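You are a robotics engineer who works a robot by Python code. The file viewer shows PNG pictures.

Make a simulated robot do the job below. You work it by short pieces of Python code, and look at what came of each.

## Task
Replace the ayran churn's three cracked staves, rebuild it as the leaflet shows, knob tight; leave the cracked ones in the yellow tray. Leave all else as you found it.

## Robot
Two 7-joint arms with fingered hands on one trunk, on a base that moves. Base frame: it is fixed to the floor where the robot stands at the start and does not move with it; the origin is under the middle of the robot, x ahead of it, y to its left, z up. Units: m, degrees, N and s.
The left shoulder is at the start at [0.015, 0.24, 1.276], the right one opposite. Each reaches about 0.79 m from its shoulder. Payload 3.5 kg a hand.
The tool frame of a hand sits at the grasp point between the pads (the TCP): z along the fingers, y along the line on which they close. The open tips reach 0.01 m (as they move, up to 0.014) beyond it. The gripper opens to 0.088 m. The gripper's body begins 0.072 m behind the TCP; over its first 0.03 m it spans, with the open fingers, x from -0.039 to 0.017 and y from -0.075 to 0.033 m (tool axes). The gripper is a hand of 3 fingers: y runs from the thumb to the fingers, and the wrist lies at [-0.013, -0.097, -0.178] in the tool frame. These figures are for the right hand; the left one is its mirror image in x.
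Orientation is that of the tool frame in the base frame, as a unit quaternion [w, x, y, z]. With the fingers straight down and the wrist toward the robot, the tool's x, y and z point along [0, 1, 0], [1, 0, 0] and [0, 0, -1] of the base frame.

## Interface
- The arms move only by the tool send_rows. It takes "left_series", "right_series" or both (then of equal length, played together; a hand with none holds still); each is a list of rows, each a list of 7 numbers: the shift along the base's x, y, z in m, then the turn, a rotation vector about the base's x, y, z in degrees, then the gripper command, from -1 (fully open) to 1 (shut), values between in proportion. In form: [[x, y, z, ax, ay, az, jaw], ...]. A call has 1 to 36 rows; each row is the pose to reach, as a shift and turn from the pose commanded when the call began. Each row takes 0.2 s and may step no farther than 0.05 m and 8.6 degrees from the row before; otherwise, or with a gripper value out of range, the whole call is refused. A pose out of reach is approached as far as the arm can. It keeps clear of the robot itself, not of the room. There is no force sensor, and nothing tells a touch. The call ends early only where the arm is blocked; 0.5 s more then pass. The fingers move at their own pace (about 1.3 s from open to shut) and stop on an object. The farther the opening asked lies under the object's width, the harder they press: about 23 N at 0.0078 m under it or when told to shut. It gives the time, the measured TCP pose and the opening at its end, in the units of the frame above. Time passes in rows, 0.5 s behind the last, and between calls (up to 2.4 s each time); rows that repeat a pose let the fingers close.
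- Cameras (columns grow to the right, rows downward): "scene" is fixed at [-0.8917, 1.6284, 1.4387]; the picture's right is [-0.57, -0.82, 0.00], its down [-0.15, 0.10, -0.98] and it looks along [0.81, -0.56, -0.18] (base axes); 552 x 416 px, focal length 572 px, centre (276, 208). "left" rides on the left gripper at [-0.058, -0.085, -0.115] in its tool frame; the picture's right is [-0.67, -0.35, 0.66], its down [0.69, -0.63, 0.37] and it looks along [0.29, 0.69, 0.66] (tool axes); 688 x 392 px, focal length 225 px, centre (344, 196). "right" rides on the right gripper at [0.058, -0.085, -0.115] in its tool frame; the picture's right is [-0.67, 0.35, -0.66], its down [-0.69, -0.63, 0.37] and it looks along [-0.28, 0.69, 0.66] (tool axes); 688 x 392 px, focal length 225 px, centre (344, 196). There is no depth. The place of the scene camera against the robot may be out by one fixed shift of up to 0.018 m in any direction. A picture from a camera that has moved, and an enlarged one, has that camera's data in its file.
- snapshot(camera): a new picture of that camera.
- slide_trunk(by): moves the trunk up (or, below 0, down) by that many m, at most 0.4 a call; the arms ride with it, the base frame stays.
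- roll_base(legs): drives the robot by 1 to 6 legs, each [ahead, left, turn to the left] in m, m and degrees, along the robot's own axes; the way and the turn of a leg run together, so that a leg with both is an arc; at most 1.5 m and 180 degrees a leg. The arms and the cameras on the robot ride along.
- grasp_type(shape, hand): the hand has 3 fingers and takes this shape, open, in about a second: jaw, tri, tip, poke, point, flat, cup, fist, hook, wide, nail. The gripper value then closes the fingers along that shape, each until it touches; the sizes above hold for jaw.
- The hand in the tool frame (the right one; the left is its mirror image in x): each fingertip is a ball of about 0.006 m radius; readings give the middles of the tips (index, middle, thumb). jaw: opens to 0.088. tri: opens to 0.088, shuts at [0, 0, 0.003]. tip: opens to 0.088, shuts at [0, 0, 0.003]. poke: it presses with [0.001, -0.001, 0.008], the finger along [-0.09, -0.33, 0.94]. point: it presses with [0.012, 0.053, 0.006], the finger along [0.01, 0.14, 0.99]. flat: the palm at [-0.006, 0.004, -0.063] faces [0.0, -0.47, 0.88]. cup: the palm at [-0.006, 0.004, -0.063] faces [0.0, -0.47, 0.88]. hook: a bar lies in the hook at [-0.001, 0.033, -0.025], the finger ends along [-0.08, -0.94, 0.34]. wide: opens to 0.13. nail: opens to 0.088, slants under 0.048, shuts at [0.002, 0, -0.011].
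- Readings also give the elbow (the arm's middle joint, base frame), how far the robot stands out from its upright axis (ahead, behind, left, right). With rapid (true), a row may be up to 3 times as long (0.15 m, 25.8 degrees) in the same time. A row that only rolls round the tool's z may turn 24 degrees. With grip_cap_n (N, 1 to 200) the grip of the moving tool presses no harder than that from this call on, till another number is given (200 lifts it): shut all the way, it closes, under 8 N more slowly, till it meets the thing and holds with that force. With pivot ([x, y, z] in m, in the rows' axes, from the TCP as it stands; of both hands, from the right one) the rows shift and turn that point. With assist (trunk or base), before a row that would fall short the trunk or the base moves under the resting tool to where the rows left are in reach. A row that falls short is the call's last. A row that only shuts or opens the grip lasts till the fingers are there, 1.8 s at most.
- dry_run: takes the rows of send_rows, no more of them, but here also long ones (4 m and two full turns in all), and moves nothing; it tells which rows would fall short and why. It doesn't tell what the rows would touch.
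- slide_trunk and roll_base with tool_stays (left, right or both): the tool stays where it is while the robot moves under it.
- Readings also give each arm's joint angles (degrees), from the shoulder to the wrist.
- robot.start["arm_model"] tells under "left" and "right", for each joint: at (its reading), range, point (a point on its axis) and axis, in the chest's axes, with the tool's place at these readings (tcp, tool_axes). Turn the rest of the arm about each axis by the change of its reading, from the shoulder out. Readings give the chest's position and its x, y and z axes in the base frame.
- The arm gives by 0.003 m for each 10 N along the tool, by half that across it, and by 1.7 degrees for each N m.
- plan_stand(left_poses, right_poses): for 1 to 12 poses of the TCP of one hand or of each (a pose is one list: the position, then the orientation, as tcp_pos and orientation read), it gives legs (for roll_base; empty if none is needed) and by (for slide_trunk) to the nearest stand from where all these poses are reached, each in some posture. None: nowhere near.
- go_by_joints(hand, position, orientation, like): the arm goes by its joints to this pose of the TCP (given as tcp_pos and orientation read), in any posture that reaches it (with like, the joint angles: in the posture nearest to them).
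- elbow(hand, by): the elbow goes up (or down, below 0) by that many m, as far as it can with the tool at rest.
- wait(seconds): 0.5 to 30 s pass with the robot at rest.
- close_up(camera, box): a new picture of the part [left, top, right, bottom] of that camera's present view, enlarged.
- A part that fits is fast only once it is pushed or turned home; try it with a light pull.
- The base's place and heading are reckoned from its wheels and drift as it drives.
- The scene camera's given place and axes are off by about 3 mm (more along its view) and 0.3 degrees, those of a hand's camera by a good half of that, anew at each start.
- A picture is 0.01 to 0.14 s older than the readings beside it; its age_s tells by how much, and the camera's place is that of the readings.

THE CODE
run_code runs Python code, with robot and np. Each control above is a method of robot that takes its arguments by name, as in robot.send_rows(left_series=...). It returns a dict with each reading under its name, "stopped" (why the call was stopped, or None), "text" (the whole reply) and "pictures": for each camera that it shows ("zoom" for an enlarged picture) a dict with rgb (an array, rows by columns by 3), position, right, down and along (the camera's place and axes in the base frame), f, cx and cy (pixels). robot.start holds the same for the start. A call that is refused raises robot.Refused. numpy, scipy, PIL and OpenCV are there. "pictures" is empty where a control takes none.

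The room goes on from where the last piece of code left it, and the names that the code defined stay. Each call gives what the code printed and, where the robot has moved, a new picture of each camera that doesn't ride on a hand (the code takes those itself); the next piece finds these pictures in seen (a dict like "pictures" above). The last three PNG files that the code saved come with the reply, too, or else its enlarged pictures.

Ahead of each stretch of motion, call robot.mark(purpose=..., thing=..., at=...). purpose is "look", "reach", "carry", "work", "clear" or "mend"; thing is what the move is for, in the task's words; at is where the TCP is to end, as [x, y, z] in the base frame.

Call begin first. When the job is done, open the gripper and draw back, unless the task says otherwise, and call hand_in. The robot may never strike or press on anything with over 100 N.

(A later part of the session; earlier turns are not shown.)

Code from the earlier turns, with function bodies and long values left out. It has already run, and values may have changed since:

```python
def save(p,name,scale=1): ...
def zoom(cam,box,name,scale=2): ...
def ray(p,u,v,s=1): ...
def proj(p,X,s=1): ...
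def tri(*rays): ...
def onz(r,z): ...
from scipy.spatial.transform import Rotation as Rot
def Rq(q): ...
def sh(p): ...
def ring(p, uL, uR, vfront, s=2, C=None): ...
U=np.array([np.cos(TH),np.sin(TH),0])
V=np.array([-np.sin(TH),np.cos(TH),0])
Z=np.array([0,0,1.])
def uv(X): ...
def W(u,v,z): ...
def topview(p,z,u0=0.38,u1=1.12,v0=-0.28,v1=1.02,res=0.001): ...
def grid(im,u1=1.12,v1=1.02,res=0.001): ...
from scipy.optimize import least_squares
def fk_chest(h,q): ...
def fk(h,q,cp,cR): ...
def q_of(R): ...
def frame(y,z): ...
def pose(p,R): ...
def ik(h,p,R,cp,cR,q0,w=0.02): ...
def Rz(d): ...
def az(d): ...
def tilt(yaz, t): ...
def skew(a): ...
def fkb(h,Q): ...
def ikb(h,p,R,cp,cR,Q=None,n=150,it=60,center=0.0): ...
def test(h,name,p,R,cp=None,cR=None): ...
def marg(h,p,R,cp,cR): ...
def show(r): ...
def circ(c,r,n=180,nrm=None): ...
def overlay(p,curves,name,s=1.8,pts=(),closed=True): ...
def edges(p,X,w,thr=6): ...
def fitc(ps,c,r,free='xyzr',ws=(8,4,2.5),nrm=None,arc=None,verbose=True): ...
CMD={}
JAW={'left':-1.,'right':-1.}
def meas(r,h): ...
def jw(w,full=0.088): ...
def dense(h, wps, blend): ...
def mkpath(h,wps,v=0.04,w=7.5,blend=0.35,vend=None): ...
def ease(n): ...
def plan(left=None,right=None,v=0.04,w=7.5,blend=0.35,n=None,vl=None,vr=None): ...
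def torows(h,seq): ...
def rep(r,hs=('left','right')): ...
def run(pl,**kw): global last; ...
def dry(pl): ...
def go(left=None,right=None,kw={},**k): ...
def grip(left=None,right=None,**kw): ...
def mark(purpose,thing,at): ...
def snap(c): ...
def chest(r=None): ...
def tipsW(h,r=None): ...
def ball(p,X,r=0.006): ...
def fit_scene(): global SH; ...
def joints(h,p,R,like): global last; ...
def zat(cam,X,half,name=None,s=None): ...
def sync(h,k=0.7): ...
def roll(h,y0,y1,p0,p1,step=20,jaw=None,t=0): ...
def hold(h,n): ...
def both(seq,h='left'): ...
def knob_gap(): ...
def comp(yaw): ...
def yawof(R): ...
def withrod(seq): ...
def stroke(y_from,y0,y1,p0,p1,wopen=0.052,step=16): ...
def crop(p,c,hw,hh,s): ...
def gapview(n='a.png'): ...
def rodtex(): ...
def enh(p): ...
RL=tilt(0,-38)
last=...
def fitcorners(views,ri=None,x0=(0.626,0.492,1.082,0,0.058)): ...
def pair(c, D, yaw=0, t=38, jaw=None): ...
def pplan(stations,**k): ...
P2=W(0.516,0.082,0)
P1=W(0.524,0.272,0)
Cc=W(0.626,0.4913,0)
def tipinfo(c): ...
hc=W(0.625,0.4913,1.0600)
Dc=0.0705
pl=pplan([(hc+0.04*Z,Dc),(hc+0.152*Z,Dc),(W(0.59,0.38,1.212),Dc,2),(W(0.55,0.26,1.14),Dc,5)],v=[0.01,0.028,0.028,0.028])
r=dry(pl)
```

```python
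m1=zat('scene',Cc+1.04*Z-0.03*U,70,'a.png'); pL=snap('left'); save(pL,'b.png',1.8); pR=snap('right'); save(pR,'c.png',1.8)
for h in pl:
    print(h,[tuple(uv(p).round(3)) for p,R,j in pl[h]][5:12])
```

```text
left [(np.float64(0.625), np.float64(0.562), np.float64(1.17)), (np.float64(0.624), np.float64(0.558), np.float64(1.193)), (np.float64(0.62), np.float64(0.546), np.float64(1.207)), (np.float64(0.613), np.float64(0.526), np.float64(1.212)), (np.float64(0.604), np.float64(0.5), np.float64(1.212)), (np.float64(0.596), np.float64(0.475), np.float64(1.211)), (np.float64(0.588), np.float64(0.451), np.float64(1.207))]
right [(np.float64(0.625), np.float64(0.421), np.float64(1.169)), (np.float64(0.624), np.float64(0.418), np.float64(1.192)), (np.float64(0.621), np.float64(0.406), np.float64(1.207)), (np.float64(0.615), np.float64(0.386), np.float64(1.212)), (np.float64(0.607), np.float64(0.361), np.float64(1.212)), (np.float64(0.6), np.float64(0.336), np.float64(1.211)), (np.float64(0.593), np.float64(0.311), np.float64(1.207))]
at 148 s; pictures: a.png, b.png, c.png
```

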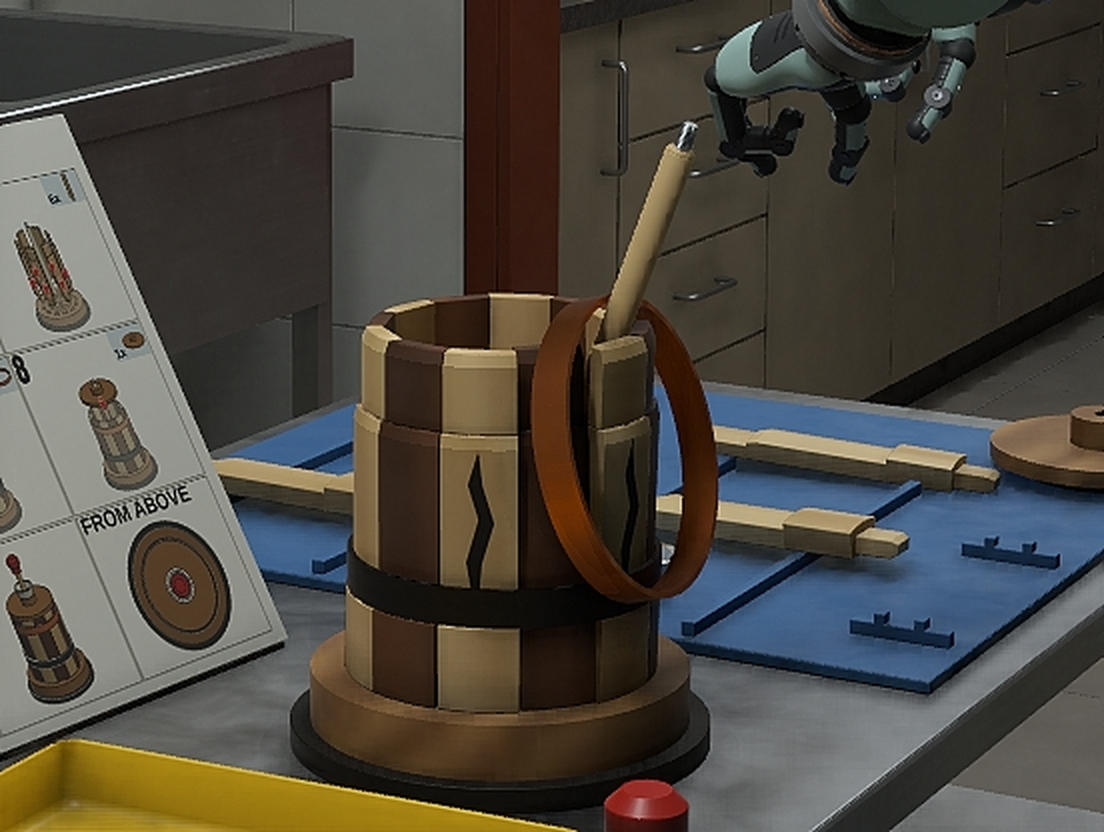

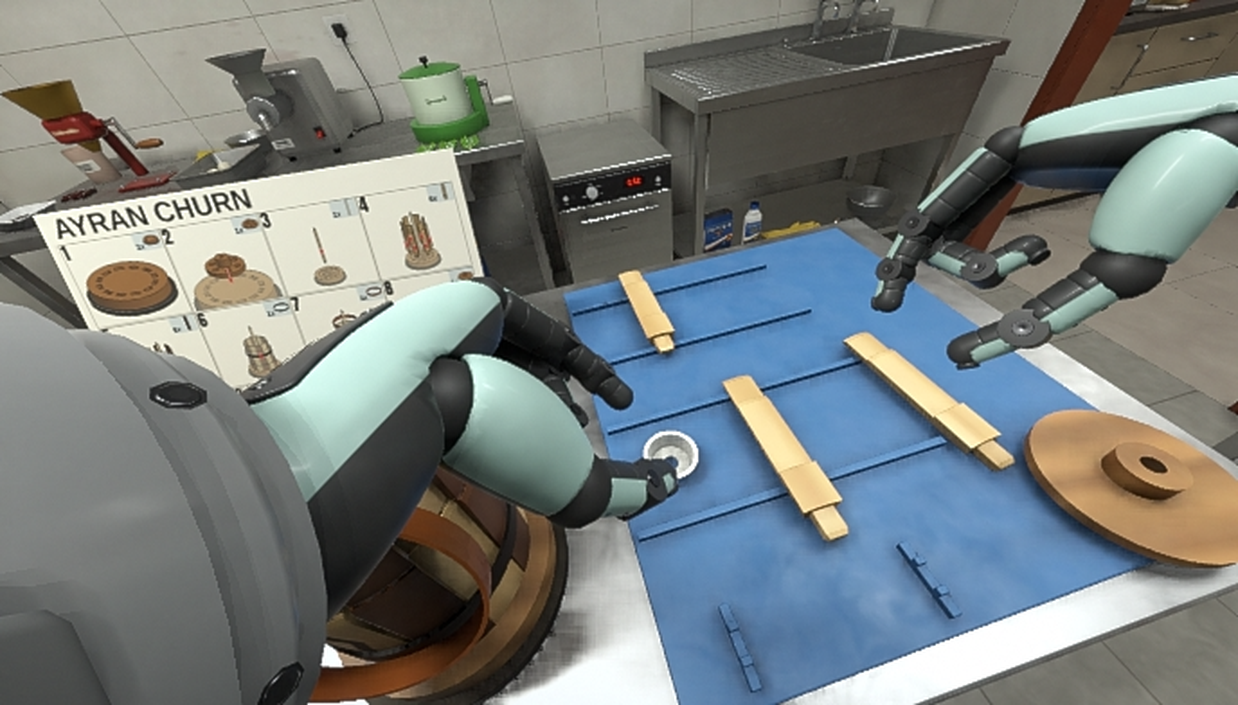

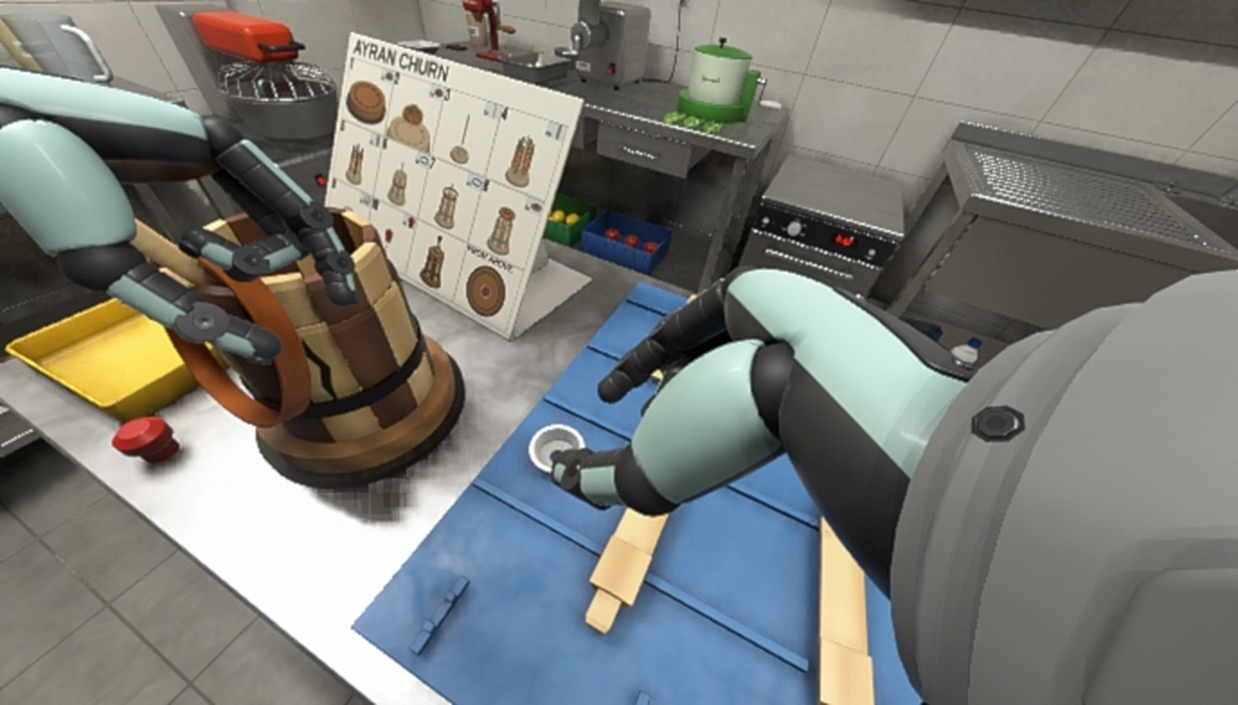

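```python
m2=zat('scene',Cc+1.04*Z-0.05*U,38,'a.png')
r=robot.close_up(camera='right',box=[60,100,270,280]); m3=r['pictures']['zoom']; save(m3,'b.png',1.8)
r=robot.close_up(camera='left',box=[160,260,330,392]); m4=r['pictures']['zoom']; save(m4,'c.png',1.8)
```

```text
at 148 s; pictures: a.png, b.png, c.png
```

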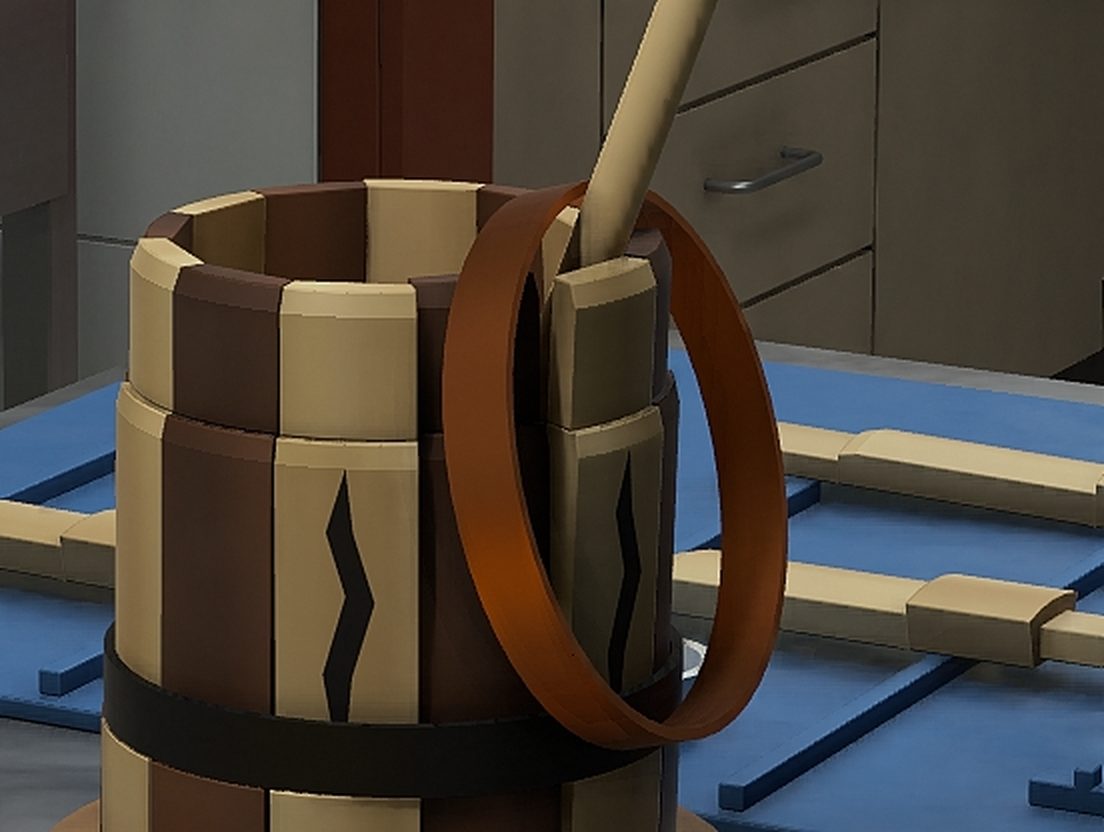

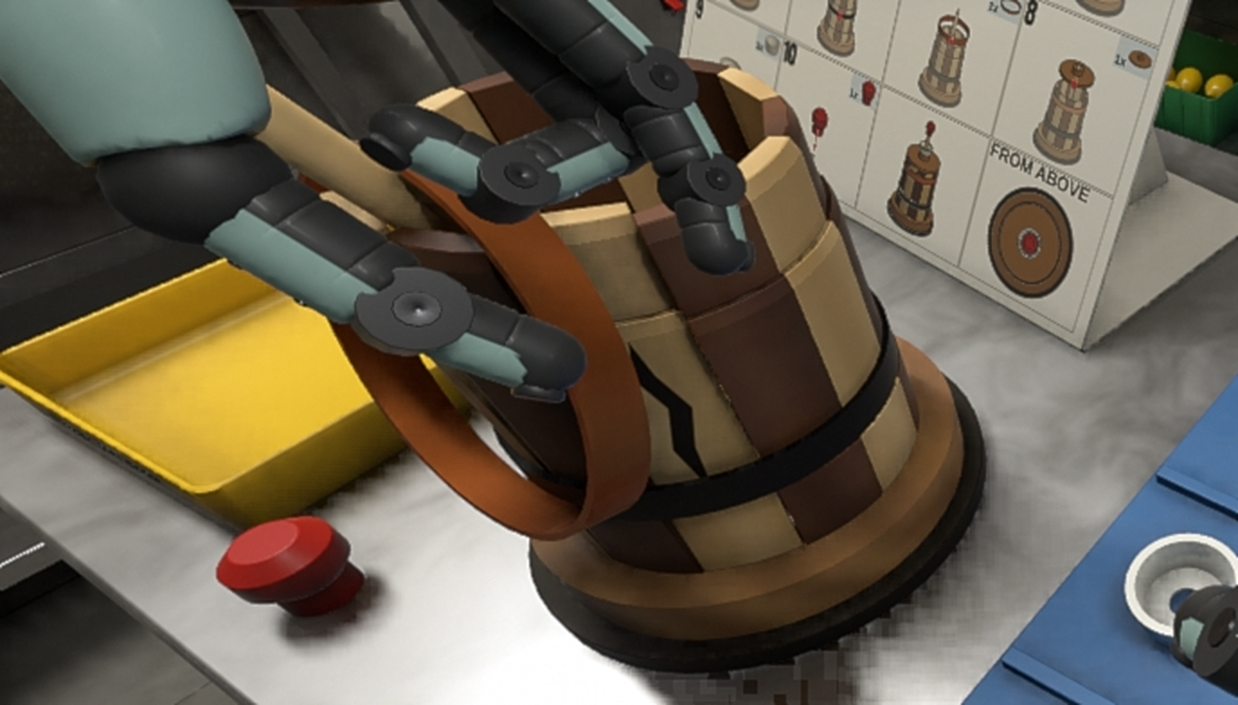

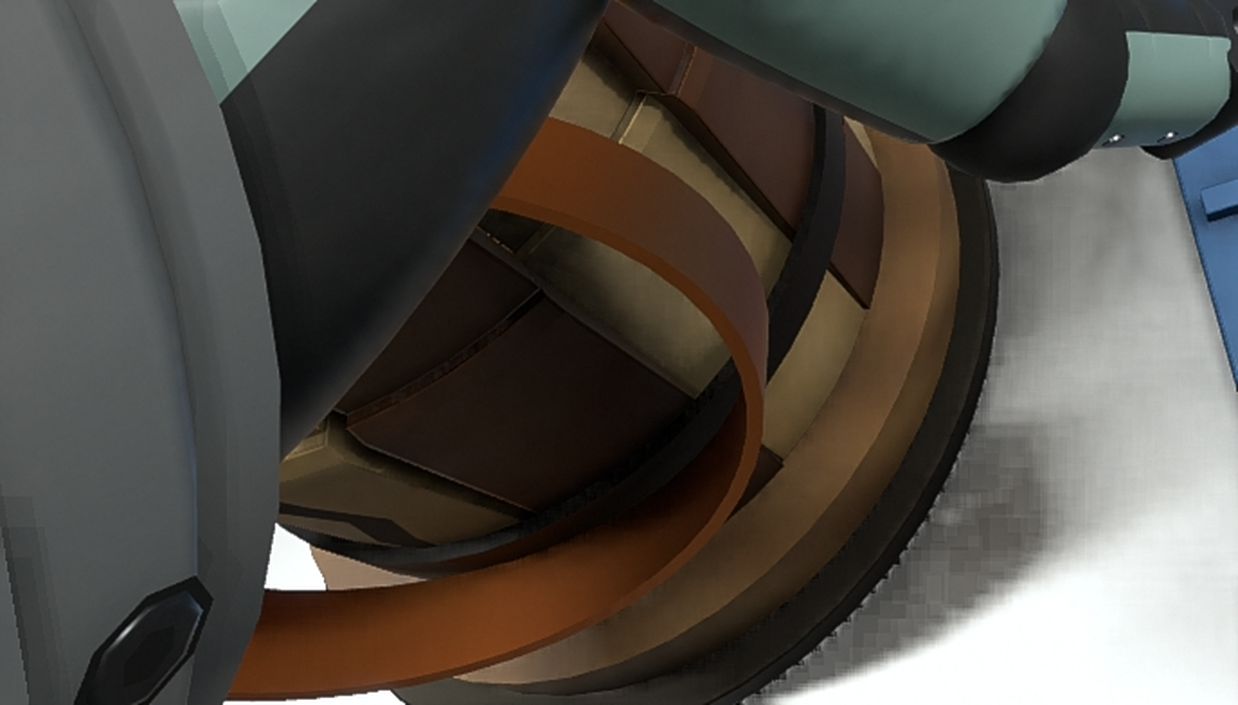

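```python
def fitring(views,c0,n0,R=0.0705):
    def nrm(a,e): return az(a)*np.cos(np.radians(e))+Z*np.sin(np.radians(e))
    def f(x):
        X=circ(x[:3],R,720,nrm=nrm(x[3],x[4])); o=[]
        for p,s,pts in views:
            q=proj(p,X,s); dist=np.linalg.norm(x[:3]-p['position'])
            for t in pts:
                d=np.linalg.norm(q-t,axis=1); i=d.argmin(); tv=q[(i+1)%720]-q[i-1]; tv/=np.linalg.norm(tv); e=t-q[i]
                o.append((tv[0]*e[1]-tv[1]*e[0])/s/p['f']*dist*1000)
        return np.array(o)
    s=least_squares(f,np.r_[c0,n0],x_scale=[1e-3]*3+[1,1],loss='soft_l1',diff_step=None)
    print('ring',uv(s.x[:3]),s.x[3:],'rms mm',np.sqrt(np.mean(s.fun**2)).round(2)); return s.x[:3],nrm(*s.x[3:])
views=[(sh(m2),2,np.array([(540,240),(517,300),(508,370),(515,480),(545,585),(590,680),(650,728),(700,235),(755,340),(782,450),(786,560),(770,660)])),
(m4,1.8,np.array([(500,197),(600,224),(690,277),(750,352),(763,420),(745,500),(680,570),(560,640),(400,685),(260,698)])),
(m3,1.8,np.array([(480,243),(520,300),(583,420),(585,500),(350,360),(410,445),(500,520)]))]
hcF,hn=fitring(views,W(0.555,0.485,1.04),(185,18))
cur=[circ(hcF,0.0705,nrm=hn),circ(hcF-0.018*hn,0.0705,nrm=hn)]
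overlay(sh(m2),cur+[circ(Cc+0.918*Z,0.09),circ(Cc+0.977*Z,0.074)],'a.png',2); overlay(m3,cur+[circ(Cc+0.918*Z,0.09)],'b.png'); overlay(m4,cur+[circ(Cc+0.918*Z,0.09)],'c.png')
o,d=ray(sh(m1),690,124,2); 
for a in (180,190,200):
    # rod tip, taken to lie in the vertical plane at bearing a
    nn=az(a+90); t=((Cc-o)@nn)/(d@nn); print(a,uv(o+d*t))
```

```text
ring [0.5499 0.4921 1.0348] [179.5511  15.3112] rms mm 1.34
180 [0.5297 0.4913 1.1837]
190 [0.537  0.4756 1.181 ]
200 [0.5436 0.4613 1.1785]
at 148 s; pictures: a.png, b.png, c.png
```

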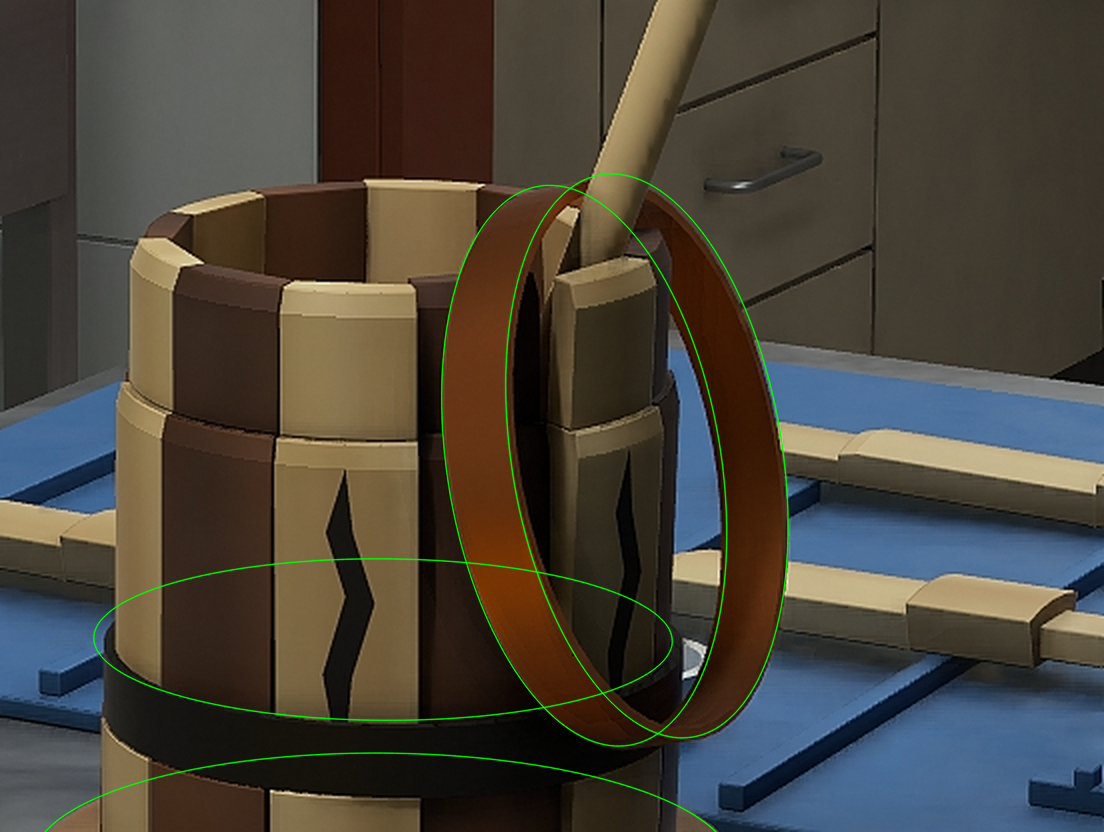

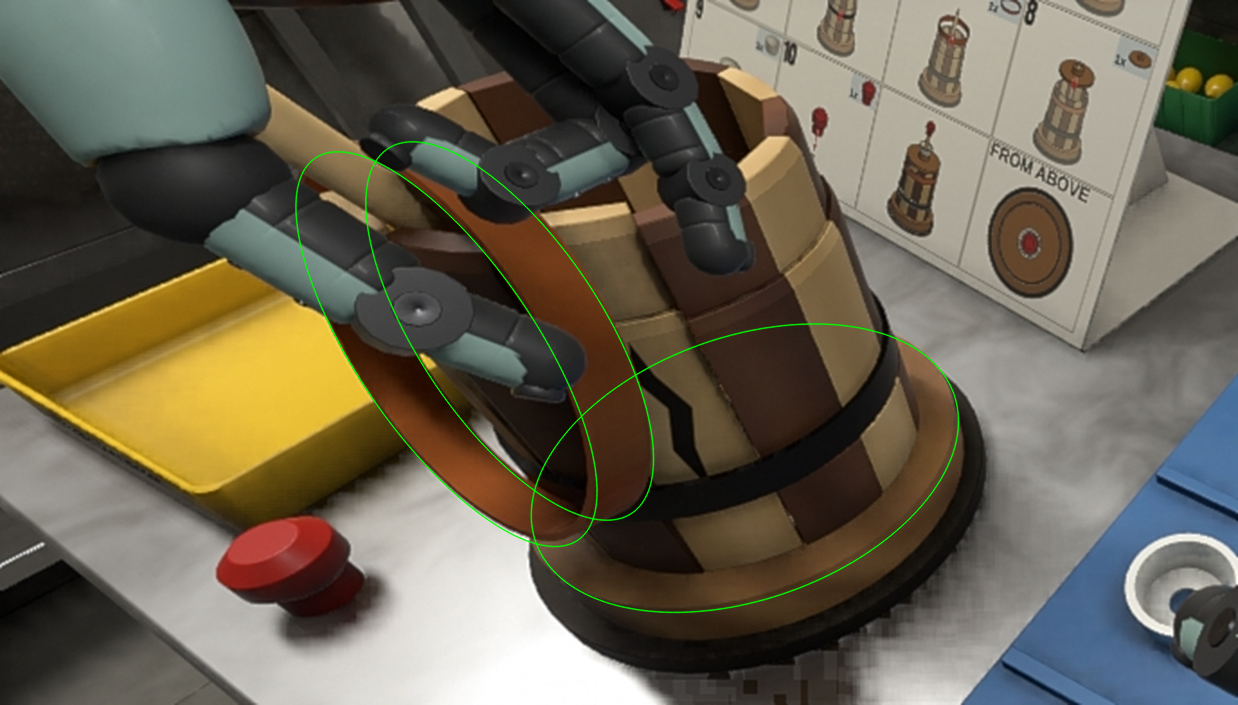

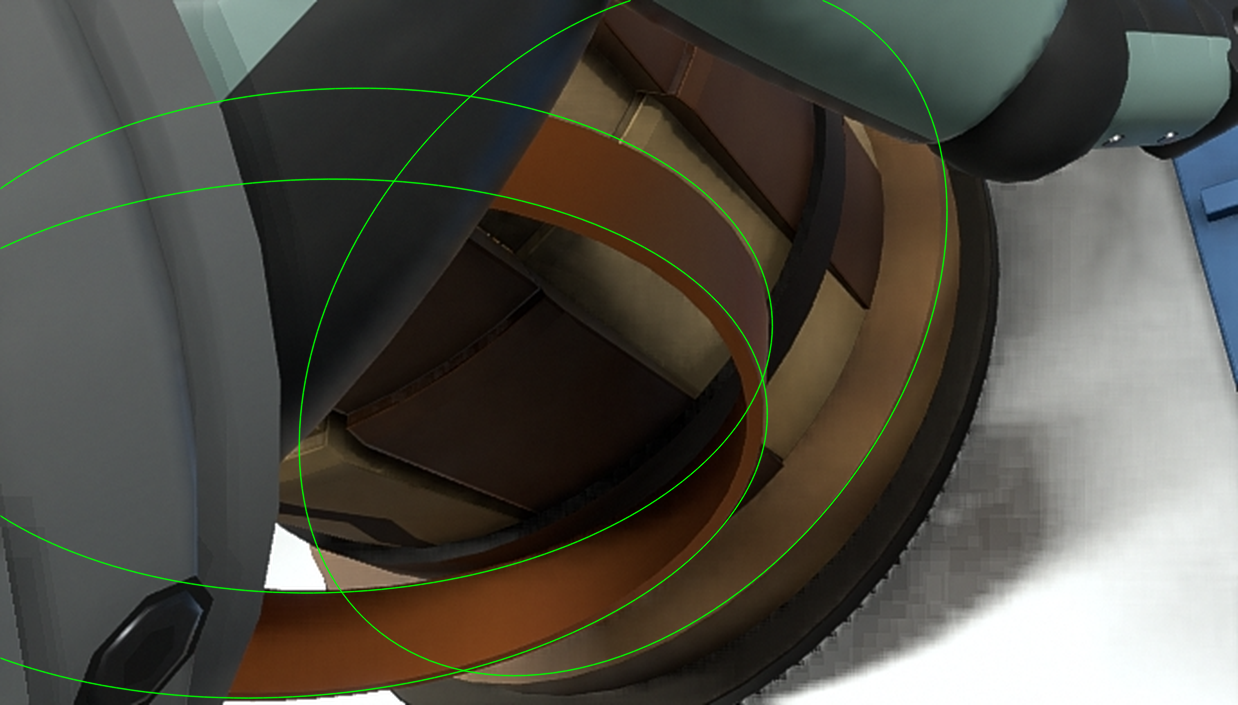

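```python
cp,cR=chest()
def jpath(h,qa,qb,n=9):
    cp,cR=chest()
    for t in np.linspace(0,1,n):
        p,R,pts=fk(h,np.array(qa)+(np.array(qb)-np.array(qa))*t,cp,cR); print('  ',uv(p).round(3),'z',uv(R[:,2]).round(2),'wr',uv(pts[5]).round(2),'el',uv(pts[3]).round(2))
def postures(h,p,R,sg=-1):
    cp,cR=chest(); Q,err,mg,el=ikb(h,p,R,cp,cR,n=300); ok=(err<0.0005)&(np.sign(Q[:,5])==sg)&(mg>5)
    idx=np.where(ok)[0]; idx=idx[np.argsort(el[idx,2])]; lastz=-1
    for i in idx:
        if el[i,2]>lastz+0.03: print('  ',np.round(Q[i]).astype(int),'m%d'%mg[i],uv(el[i]).round(2)); lastz=el[i,2]
pw=W(0.61,0.66,1.13)
print('wait'); postures('left',pw,RL)
for n_,c in(('black',Cc+0.97*Z),('top',Cc+1.21*Z),('mid',W(0.56,0.33,1.2)),('P1',P1+0.897*Z)):
    print(n_); postures('left',c+0.075*V,RL)
Rp=frame(V,-hn); pp=hcF-0.069*V-0.007*hn
print('pinch'); postures('right',pp,Rp)
```

```text
wait
   [  36   21   37  101  104 -142   68] m21 [0.34 0.67 1.06]
   [  24   45   15  101  105 -102   58] m43 [0.28 0.78 1.09]
   [ 22  58   6 101 107 -86  54] m43 [0.26 0.82 1.13]
   [ 22  71  -6 101 112 -68  48] m43 [0.24 0.85 1.19]
   [ 25  80 -17 101 117 -57  43] m43 [0.24 0.86 1.23]
   [  94    0  109  103   25 -154    4] m9 [0.46 0.5  1.27]
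   [ 42  92 -45 102 129 -40  31] m35 [0.24 0.86 1.3 ]
   [ 63  96 -71 103 138 -33  22] m26 [0.24 0.85 1.33]
   [  93   96 -108  103  152  -27    7] m11 [0.25 0.84 1.37]
   [ 117   16  138  102  -32 -110  -44] m8 [0.44 0.54 1.4 ]
black
   [  22    5   25   97   72 -104   35] m28 [0.28 0.6  1.  ]
   [  36  -13   51   98   60 -121   23] m10 [0.32 0.5  1.03]
   [ 24  57 -30  98  84 -45  49] m46 [0.27 0.8  1.12]
   [ 29  63 -40  98  85 -36  50] m46 [0.28 0.82 1.15]
   [ 41  71 -60  98  85 -23  52] m45 [0.3  0.82 1.2 ]
   [  93  -10  134   98    3 -110  -38] m12 [0.44 0.45 1.24]
   [ 66  74 -95  99  72  -4  69] m45 [0.33 0.81 1.27]
   [  84   71 -120   98  -77  -10 -131] m27 [0.36 0.79 1.31]
   [  96   63 -140   98  -73  -23 -118] m7 [0.39 0.76 1.34]
top
   [  47   18   26  107  106 -150   91] m13 [0.39 0.64 1.1 ]
   [  40   46    4  107  103 -107   80] m37 [0.34 0.76 1.14]
   [ 41  63 -10 107 105 -84  75] m37 [0.32 0.81 1.2 ]
   [ 44  71 -18 107 107 -74  72] m37 [0.31 0.83 1.23]
   [ 49  78 -29 107 109 -64  69] m36 [0.3  0.84 1.27]
   [ 58  84 -43 108 112 -54  66] m36 [0.29 0.84 1.3 ]
   [ 112  -11  113  108    2 -138   -1] m12 [0.42 0.42 1.34]
   [ 91  91 -86 109 120 -37  55] m35 [0.28 0.83 1.37]
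   [ 124   -4  128  108  -21 -118  -22] m18 [0.41 0.43 1.4 ]
   [ 130    1  136  108  -32 -108  -31] m10 [0.4  0.45 1.44]
mid
   [  43    7    2  127   95 -149  113] m15 [0.37 0.58 1.06]
   [  44   26   -9  127   91 -125  112] m17 [0.38 0.66 1.09]
   [  47   38  -16  127   89 -110  112] m16 [0.38 0.71 1.13]
   [ 53  51 -27 127  87 -93 112] m16 [0.38 0.76 1.19]
   [ 57  58 -34 128  86 -84 113] m16 [0.37 0.77 1.22]
   [ 62  63 -41 128  85 -77 113] m16 [0.37 0.78 1.25]
   [ 71  69 -53 128  83 -67 115] m15 [0.36 0.79 1.29]
   [ 81  73 -66 129  80 -58 116] m15 [0.36 0.79 1.33]
   [ 91  75 -77 129  77 -51 118] m15 [0.35 0.79 1.36]
   [106  75 -96 129  72 -41 122] m15 [0.34 0.78 1.4 ]
   [ 124   72 -118  129   62  -29  131] m15 [0.34 0.75 1.46]
   [ 140   64 -138  128   37  -18  157] m9 [0.32 0.71 1.51]
P1
   [  2   3 -21 110  37 -69  54] m26 [0.17 0.58 0.97]
   [ 15  26 -41 110  32 -59  83] m33 [0.24 0.68 1.  ]
   [ 23  34 -52 111  28 -55  98] m33 [0.27 0.71 1.03]
   [ 31  40 -62 111  24 -53 111] m32 [0.31 0.73 1.06]
   [ 45  44 -78 111  17 -51 131] m32 [0.35 0.73 1.11]
   [ 54  45 -89 112  13 -50 144] m28 [0.38 0.73 1.15]
   [  63   44 -100  111    8  -51  158] m14 [0.41 0.71 1.18]
   [  85   35 -127  111    0  -56 -167] m5 [0.45 0.64 1.26]
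pinch
   [ 10  -6 -42 110   3 -50 -57] m17 [0.2  0.14 0.98]
   [ 30  12 -58 111  -4 -59 -17] m33 [0.3  0.07 1.01]
   [ 39  17 -66 111  -4 -63  -2] m32 [0.34 0.05 1.04]
   [ 53  22 -78 111  -2 -71  19] m32 [0.4  0.04 1.1 ]
   [ 61  23 -85 112   0 -74  29] m32 [0.42 0.04 1.13]
   [ 68  23 -91 112   2 -77  38] m32 [0.43 0.05 1.16]
   [ 74  23 -97 112   5 -81  47] m32 [0.45 0.06 1.19]
   [  82   22 -103  111    7  -84   56] m32 [0.46 0.08 1.22]
   [  90   19 -110  111   11  -87   66] m32 [0.46 0.11 1.26]
   [  97   15 -117  111   15  -89   77] m29 [0.46 0.13 1.29]
   [ 107    9 -126  111   21  -92   91] m21 [0.45 0.18 1.33]
at 148 s; pictures: none, as the robot has not moved
```

```python
pre=pp+0.05*hn
L=[(W(0.535,0.33,1.25),None,None),(W(0.54,0.55,1.26),RL,None),(W(0.57,0.65,1.2),RL,None)]
def slerpR(Ra,Rb,t): return Rot.from_rotvec(t*Rot.from_matrix(Rb@Ra.T).as_rotvec()).as_matrix()@Ra
Rr=[(W(0.52,0.24,1.10),slerpR(CMD['right'][1],Rp,0.5),jw(0.05)),(pre+0.012*hn-0.03*V,slerpR(CMD['right'][1],Rp,0.92),jw(0.026)),(pre,Rp,None)]
pl=plan(left=L,right=Rr); r=dry(pl)
if 'every row' in r['text']:
    mark('mend','copper hoop',pre)
    last=robot.grasp_type(shape='jaw',hand='right'); JAW['right']=-1.
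    pl=plan(left=L,right=Rr); run(pl)
    g=zat('right',pp,90); overlay(g,cur+[ball(g,t) for t in tipsW('right')],'a.png',pts=[pp])
    z=zat('scene',Cc+1.04*Z-0.05*U,45,'b.png')
    cp,cR=chest(); Q,err,mg,el=ikb('left',pw,RL,cp,cR,Q=[[24,45,15,101,105,-102,58]]); jpath('left',last['left_joint angles'],Q[0],6)
```

```text
dry 19 every row is in reach
left fingertips at the last pose, as now bent (base frame): [[0.248, 0.839, 1.198], [0.214, 0.859, 1.227], [0.213, 0.823, 1.198]]
right fingertips at the last pose, as now bent (base frame): [[0.269, 0.62, 1.045], [0.243, 0.582, 1.064], [0.284, 0.584, 1.046]]
t 153.9 stopped None
  left [0.5699 0.6491 1.1997] err mm [-0.1 -0.9 -0.3] rot 0.2 w 0.0284 q [ 106  106 -108  113  138  -36   30] el [0.2  0.85 1.38]
  right [0.5086 0.4229 1.0465] err mm [ 0.1 -0.5  0.4] rot 0.4 w 0.026 q [ 63  23 -90 121   5 -88  36] el [0.42 0.05 1.14]
   [0.569 0.647 1.202] z [ 0.   -0.61 -0.79] wr [0.47 0.77 1.33] el [0.2  0.85 1.38]
   [0.579 0.585 1.196] z [-0.15 -0.44 -0.89] wr [0.51 0.7  1.35] el [0.26 0.84 1.37]
   [0.586 0.534 1.191] z [-0.2  -0.34 -0.92] wr [0.54 0.65 1.35] el [0.31 0.83 1.33]
   [0.598 0.516 1.193] z [-0.17 -0.38 -0.91] wr [0.55 0.64 1.35] el [0.34 0.81 1.26]
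   [0.615 0.556 1.183] z [-0.1  -0.5  -0.86] wr [0.55 0.69 1.32] el [0.33 0.8  1.17]
   [0.61 0.66 1.13] z [-0.   -0.62 -0.79] wr [0.51 0.78 1.26] el [0.28 0.78 1.09]
at 154 s; pictures: scene, a.png, b.png
```

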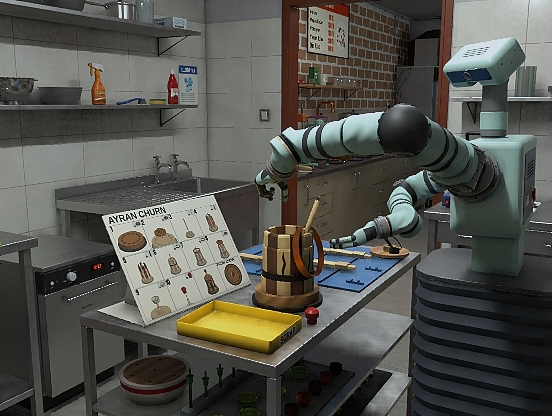

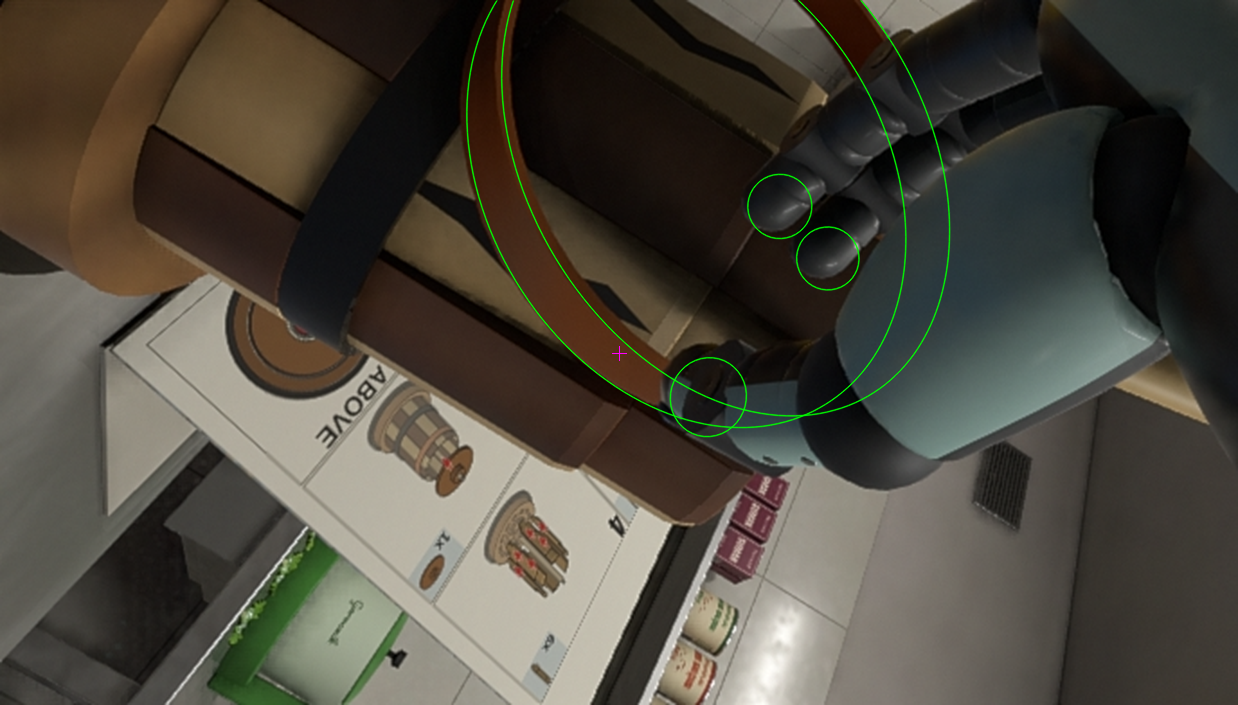

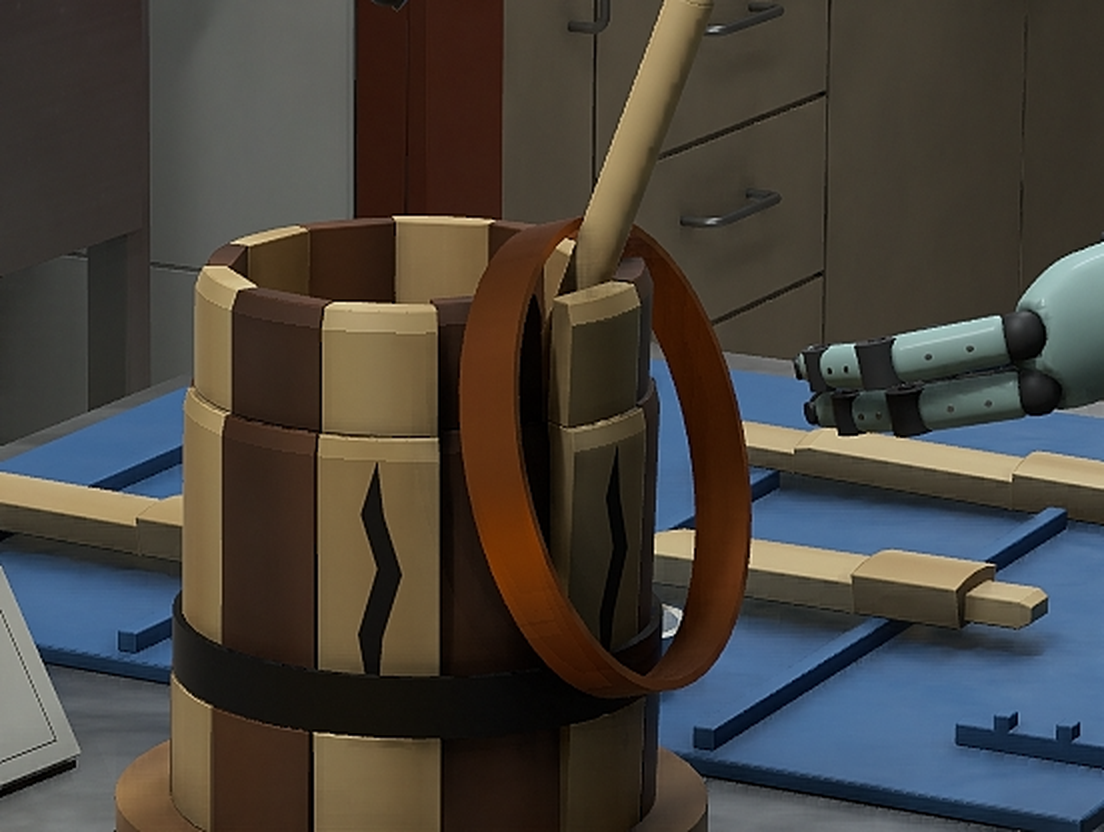

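```python
def Rv(deg): return Rot.from_rotvec(np.radians(deg)*V).as_matrix()
mark('mend','copper hoop',pp)
pl=plan(right=[(pp,Rp,None)],v=0.014); pl['right'].append((pp,Rp,1.0)); run(pl,grip_cap_n=200)
print(last['right_fingertips'])
z=zat('scene',Cc+1.04*Z-0.05*U,45,'a.png')
go(right=[(pp+0.022*Z,Rp,None)],v=0.007)
z=zat('scene',Cc+1.06*Z-0.05*U,50,'b.png'); g=zat('right',pp+0.022*Z,120,'c.png')
```

```text
t 156.7 stopped None
  right [0.5583 0.4228 1.0346] err mm [ 1.6 -0.3  1.7] rot 0.3 w 0.0003 q [ 67  25 -91 113   2 -77  38] el [0.43 0.05 1.16]
[[0.0042, 0.0026, 0.002], [-0.0082, 0.0037, 0.0023], [-0.0002, -0.007, 0.0018]]
t 158.1 stopped None
  right [0.557  0.4213 1.0546] err mm [ 0.3 -1.8 -0.3] rot 0.3 w 0.0001 q [ 68  26 -88 115   5 -78  36] el [0.44 0.05 1.18]
at 158 s; pictures: scene, a.png, b.png, c.png
```

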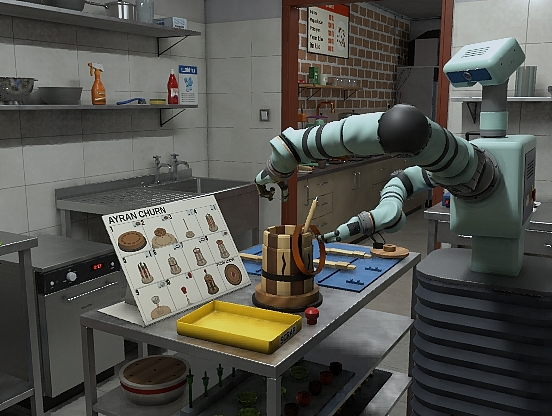

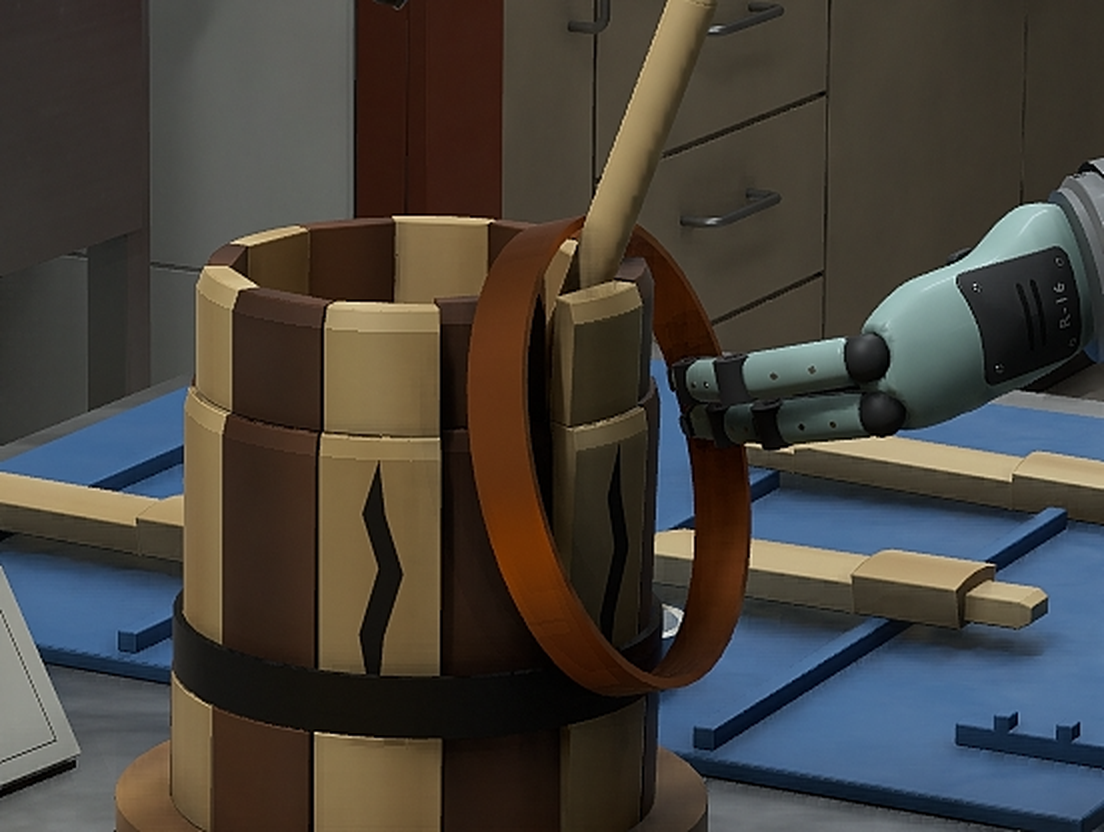

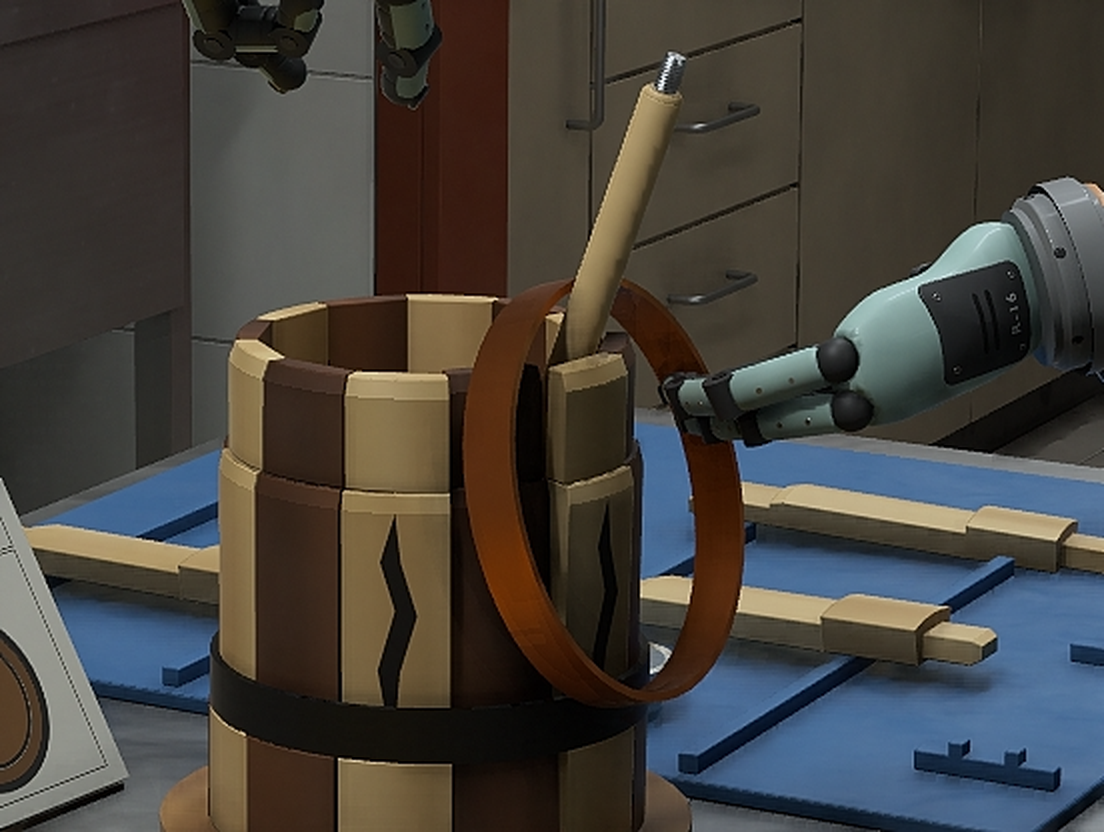

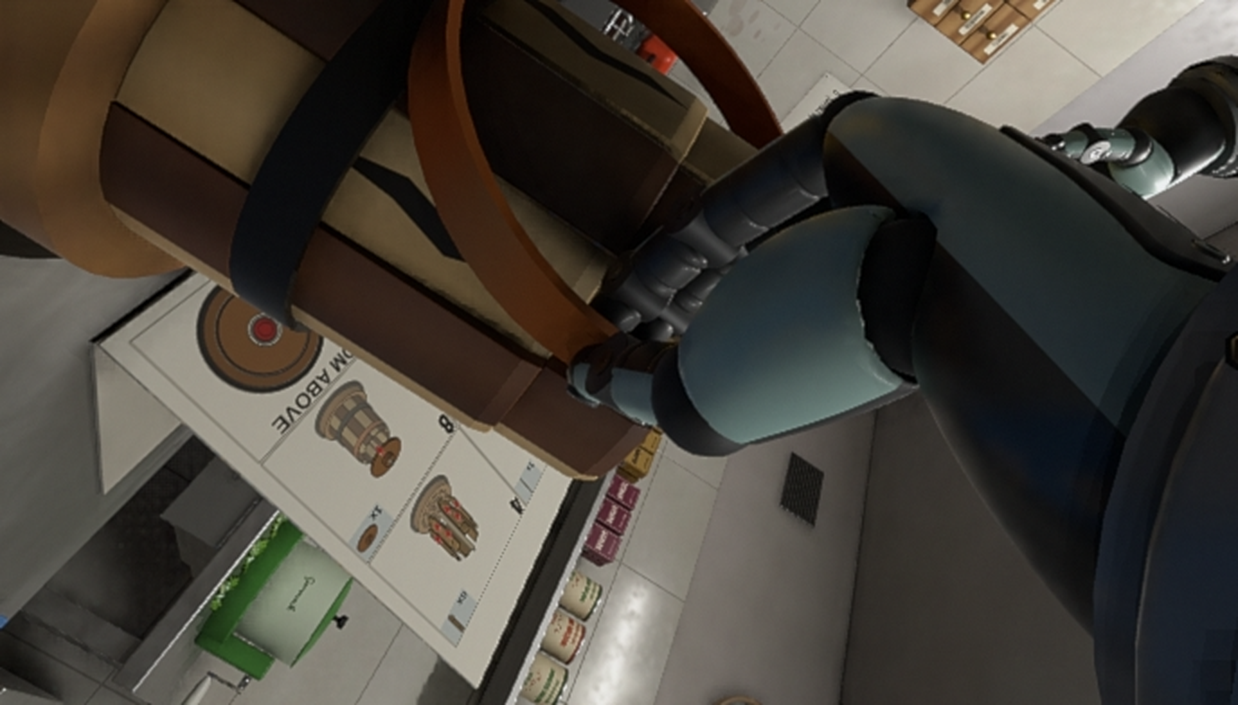

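```python
m2=zat('scene',Cc+1.04*Z-0.05*U,38,'a.png'); m4=zat('left',W(0.56,0.49,1.06),110,'b.png')
Rq_=frame(-V,-hn); pq=hcF+0.069*V-0.007*hn
postures('left',pq,Rq_); print(); preq=pq+0.06*hn+0.01*V; postures('left',preq,Rq_)
print('P2'); postures('left',P2+0.069*V+0.897*Z,tilt(-90,0))
```

```text
[  -4    1   17  126   85  -80 -106] m17 [0.14 0.59 0.97]
   [  -8   29    1  126   79  -48 -101] m17 [0.12 0.72 1.01]
   [ -7  41  -6 126  74 -34 -96] m17 [0.13 0.77 1.04]
   [ -3  57 -18 126  53 -16 -75] m17 [0.15 0.82 1.1 ]
   [  1  66 -26 127  18 -11 -38] m17 [0.17 0.84 1.13]
   [  8  73 -37 127 -32 -13  18] m16 [0.19 0.85 1.17]
   [ 18  79 -50 128 -51 -20  44] m16 [0.22 0.86 1.2 ]
   [ 31  83 -67 128 -57 -28  58] m15 [0.24 0.86 1.24]
   [  59   85 -101  128  -58  -42   72] m15 [0.28 0.85 1.28]
   [  82   80 -129  128  -55  -56   82] m16 [0.32 0.82 1.32]

   [  -7  -12   29  137   95 -102 -103] m6 [0.12 0.52 0.97]
   [ -18   23    9  136   85  -57 -103] m7 [0.06 0.69 1.  ]
   [ -19   36    3  136   81  -42 -101] m7 [0.06 0.75 1.04]
   [-19  51  -4 136  70 -24 -92] m7 [0.08 0.8  1.09]
   [-17  62 -11 136  47 -13 -70] m7 [0.1  0.84 1.13]
   [-15  70 -17 137   0  -9 -22] m7 [0.12 0.85 1.16]
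   [-10  78 -24 137 -40 -13  24] m7 [0.14 0.86 1.19]
   [ -1  86 -37 137 -56 -22  48] m6 [0.17 0.87 1.23]
   [ 15  91 -56 138 -60 -31  59] m5 [0.19 0.87 1.26]
   [ 45  94 -91 139 -62 -42  68] m5 [0.23 0.86 1.29]
   [  79   90 -130  138  -60  -55   77] m6 [0.27 0.85 1.33]
P2
   [ 41 -16 -30  63  61 -87 -20] m7 [0.33 0.45 1.05]
   [ 56  -1 -59  64  81 -66 -11] m22 [0.39 0.5  1.1 ]
   [ 63   3 -71  64  89 -56 -10] m26 [0.42 0.51 1.13]
   [ 73   5 -86  64  99 -43 -11] m28 [0.44 0.5  1.17]
   [ 81   5 -97  64 111 -33 -16] m27 [0.44 0.49 1.2 ]
   [  94    1 -117   64  148  -19  -40] m16 [0.44 0.46 1.25]
   [ 103   -6 -133   63 -151  -17  -85] m12 [0.43 0.42 1.28]
at 158 s; pictures: a.png, b.png
```

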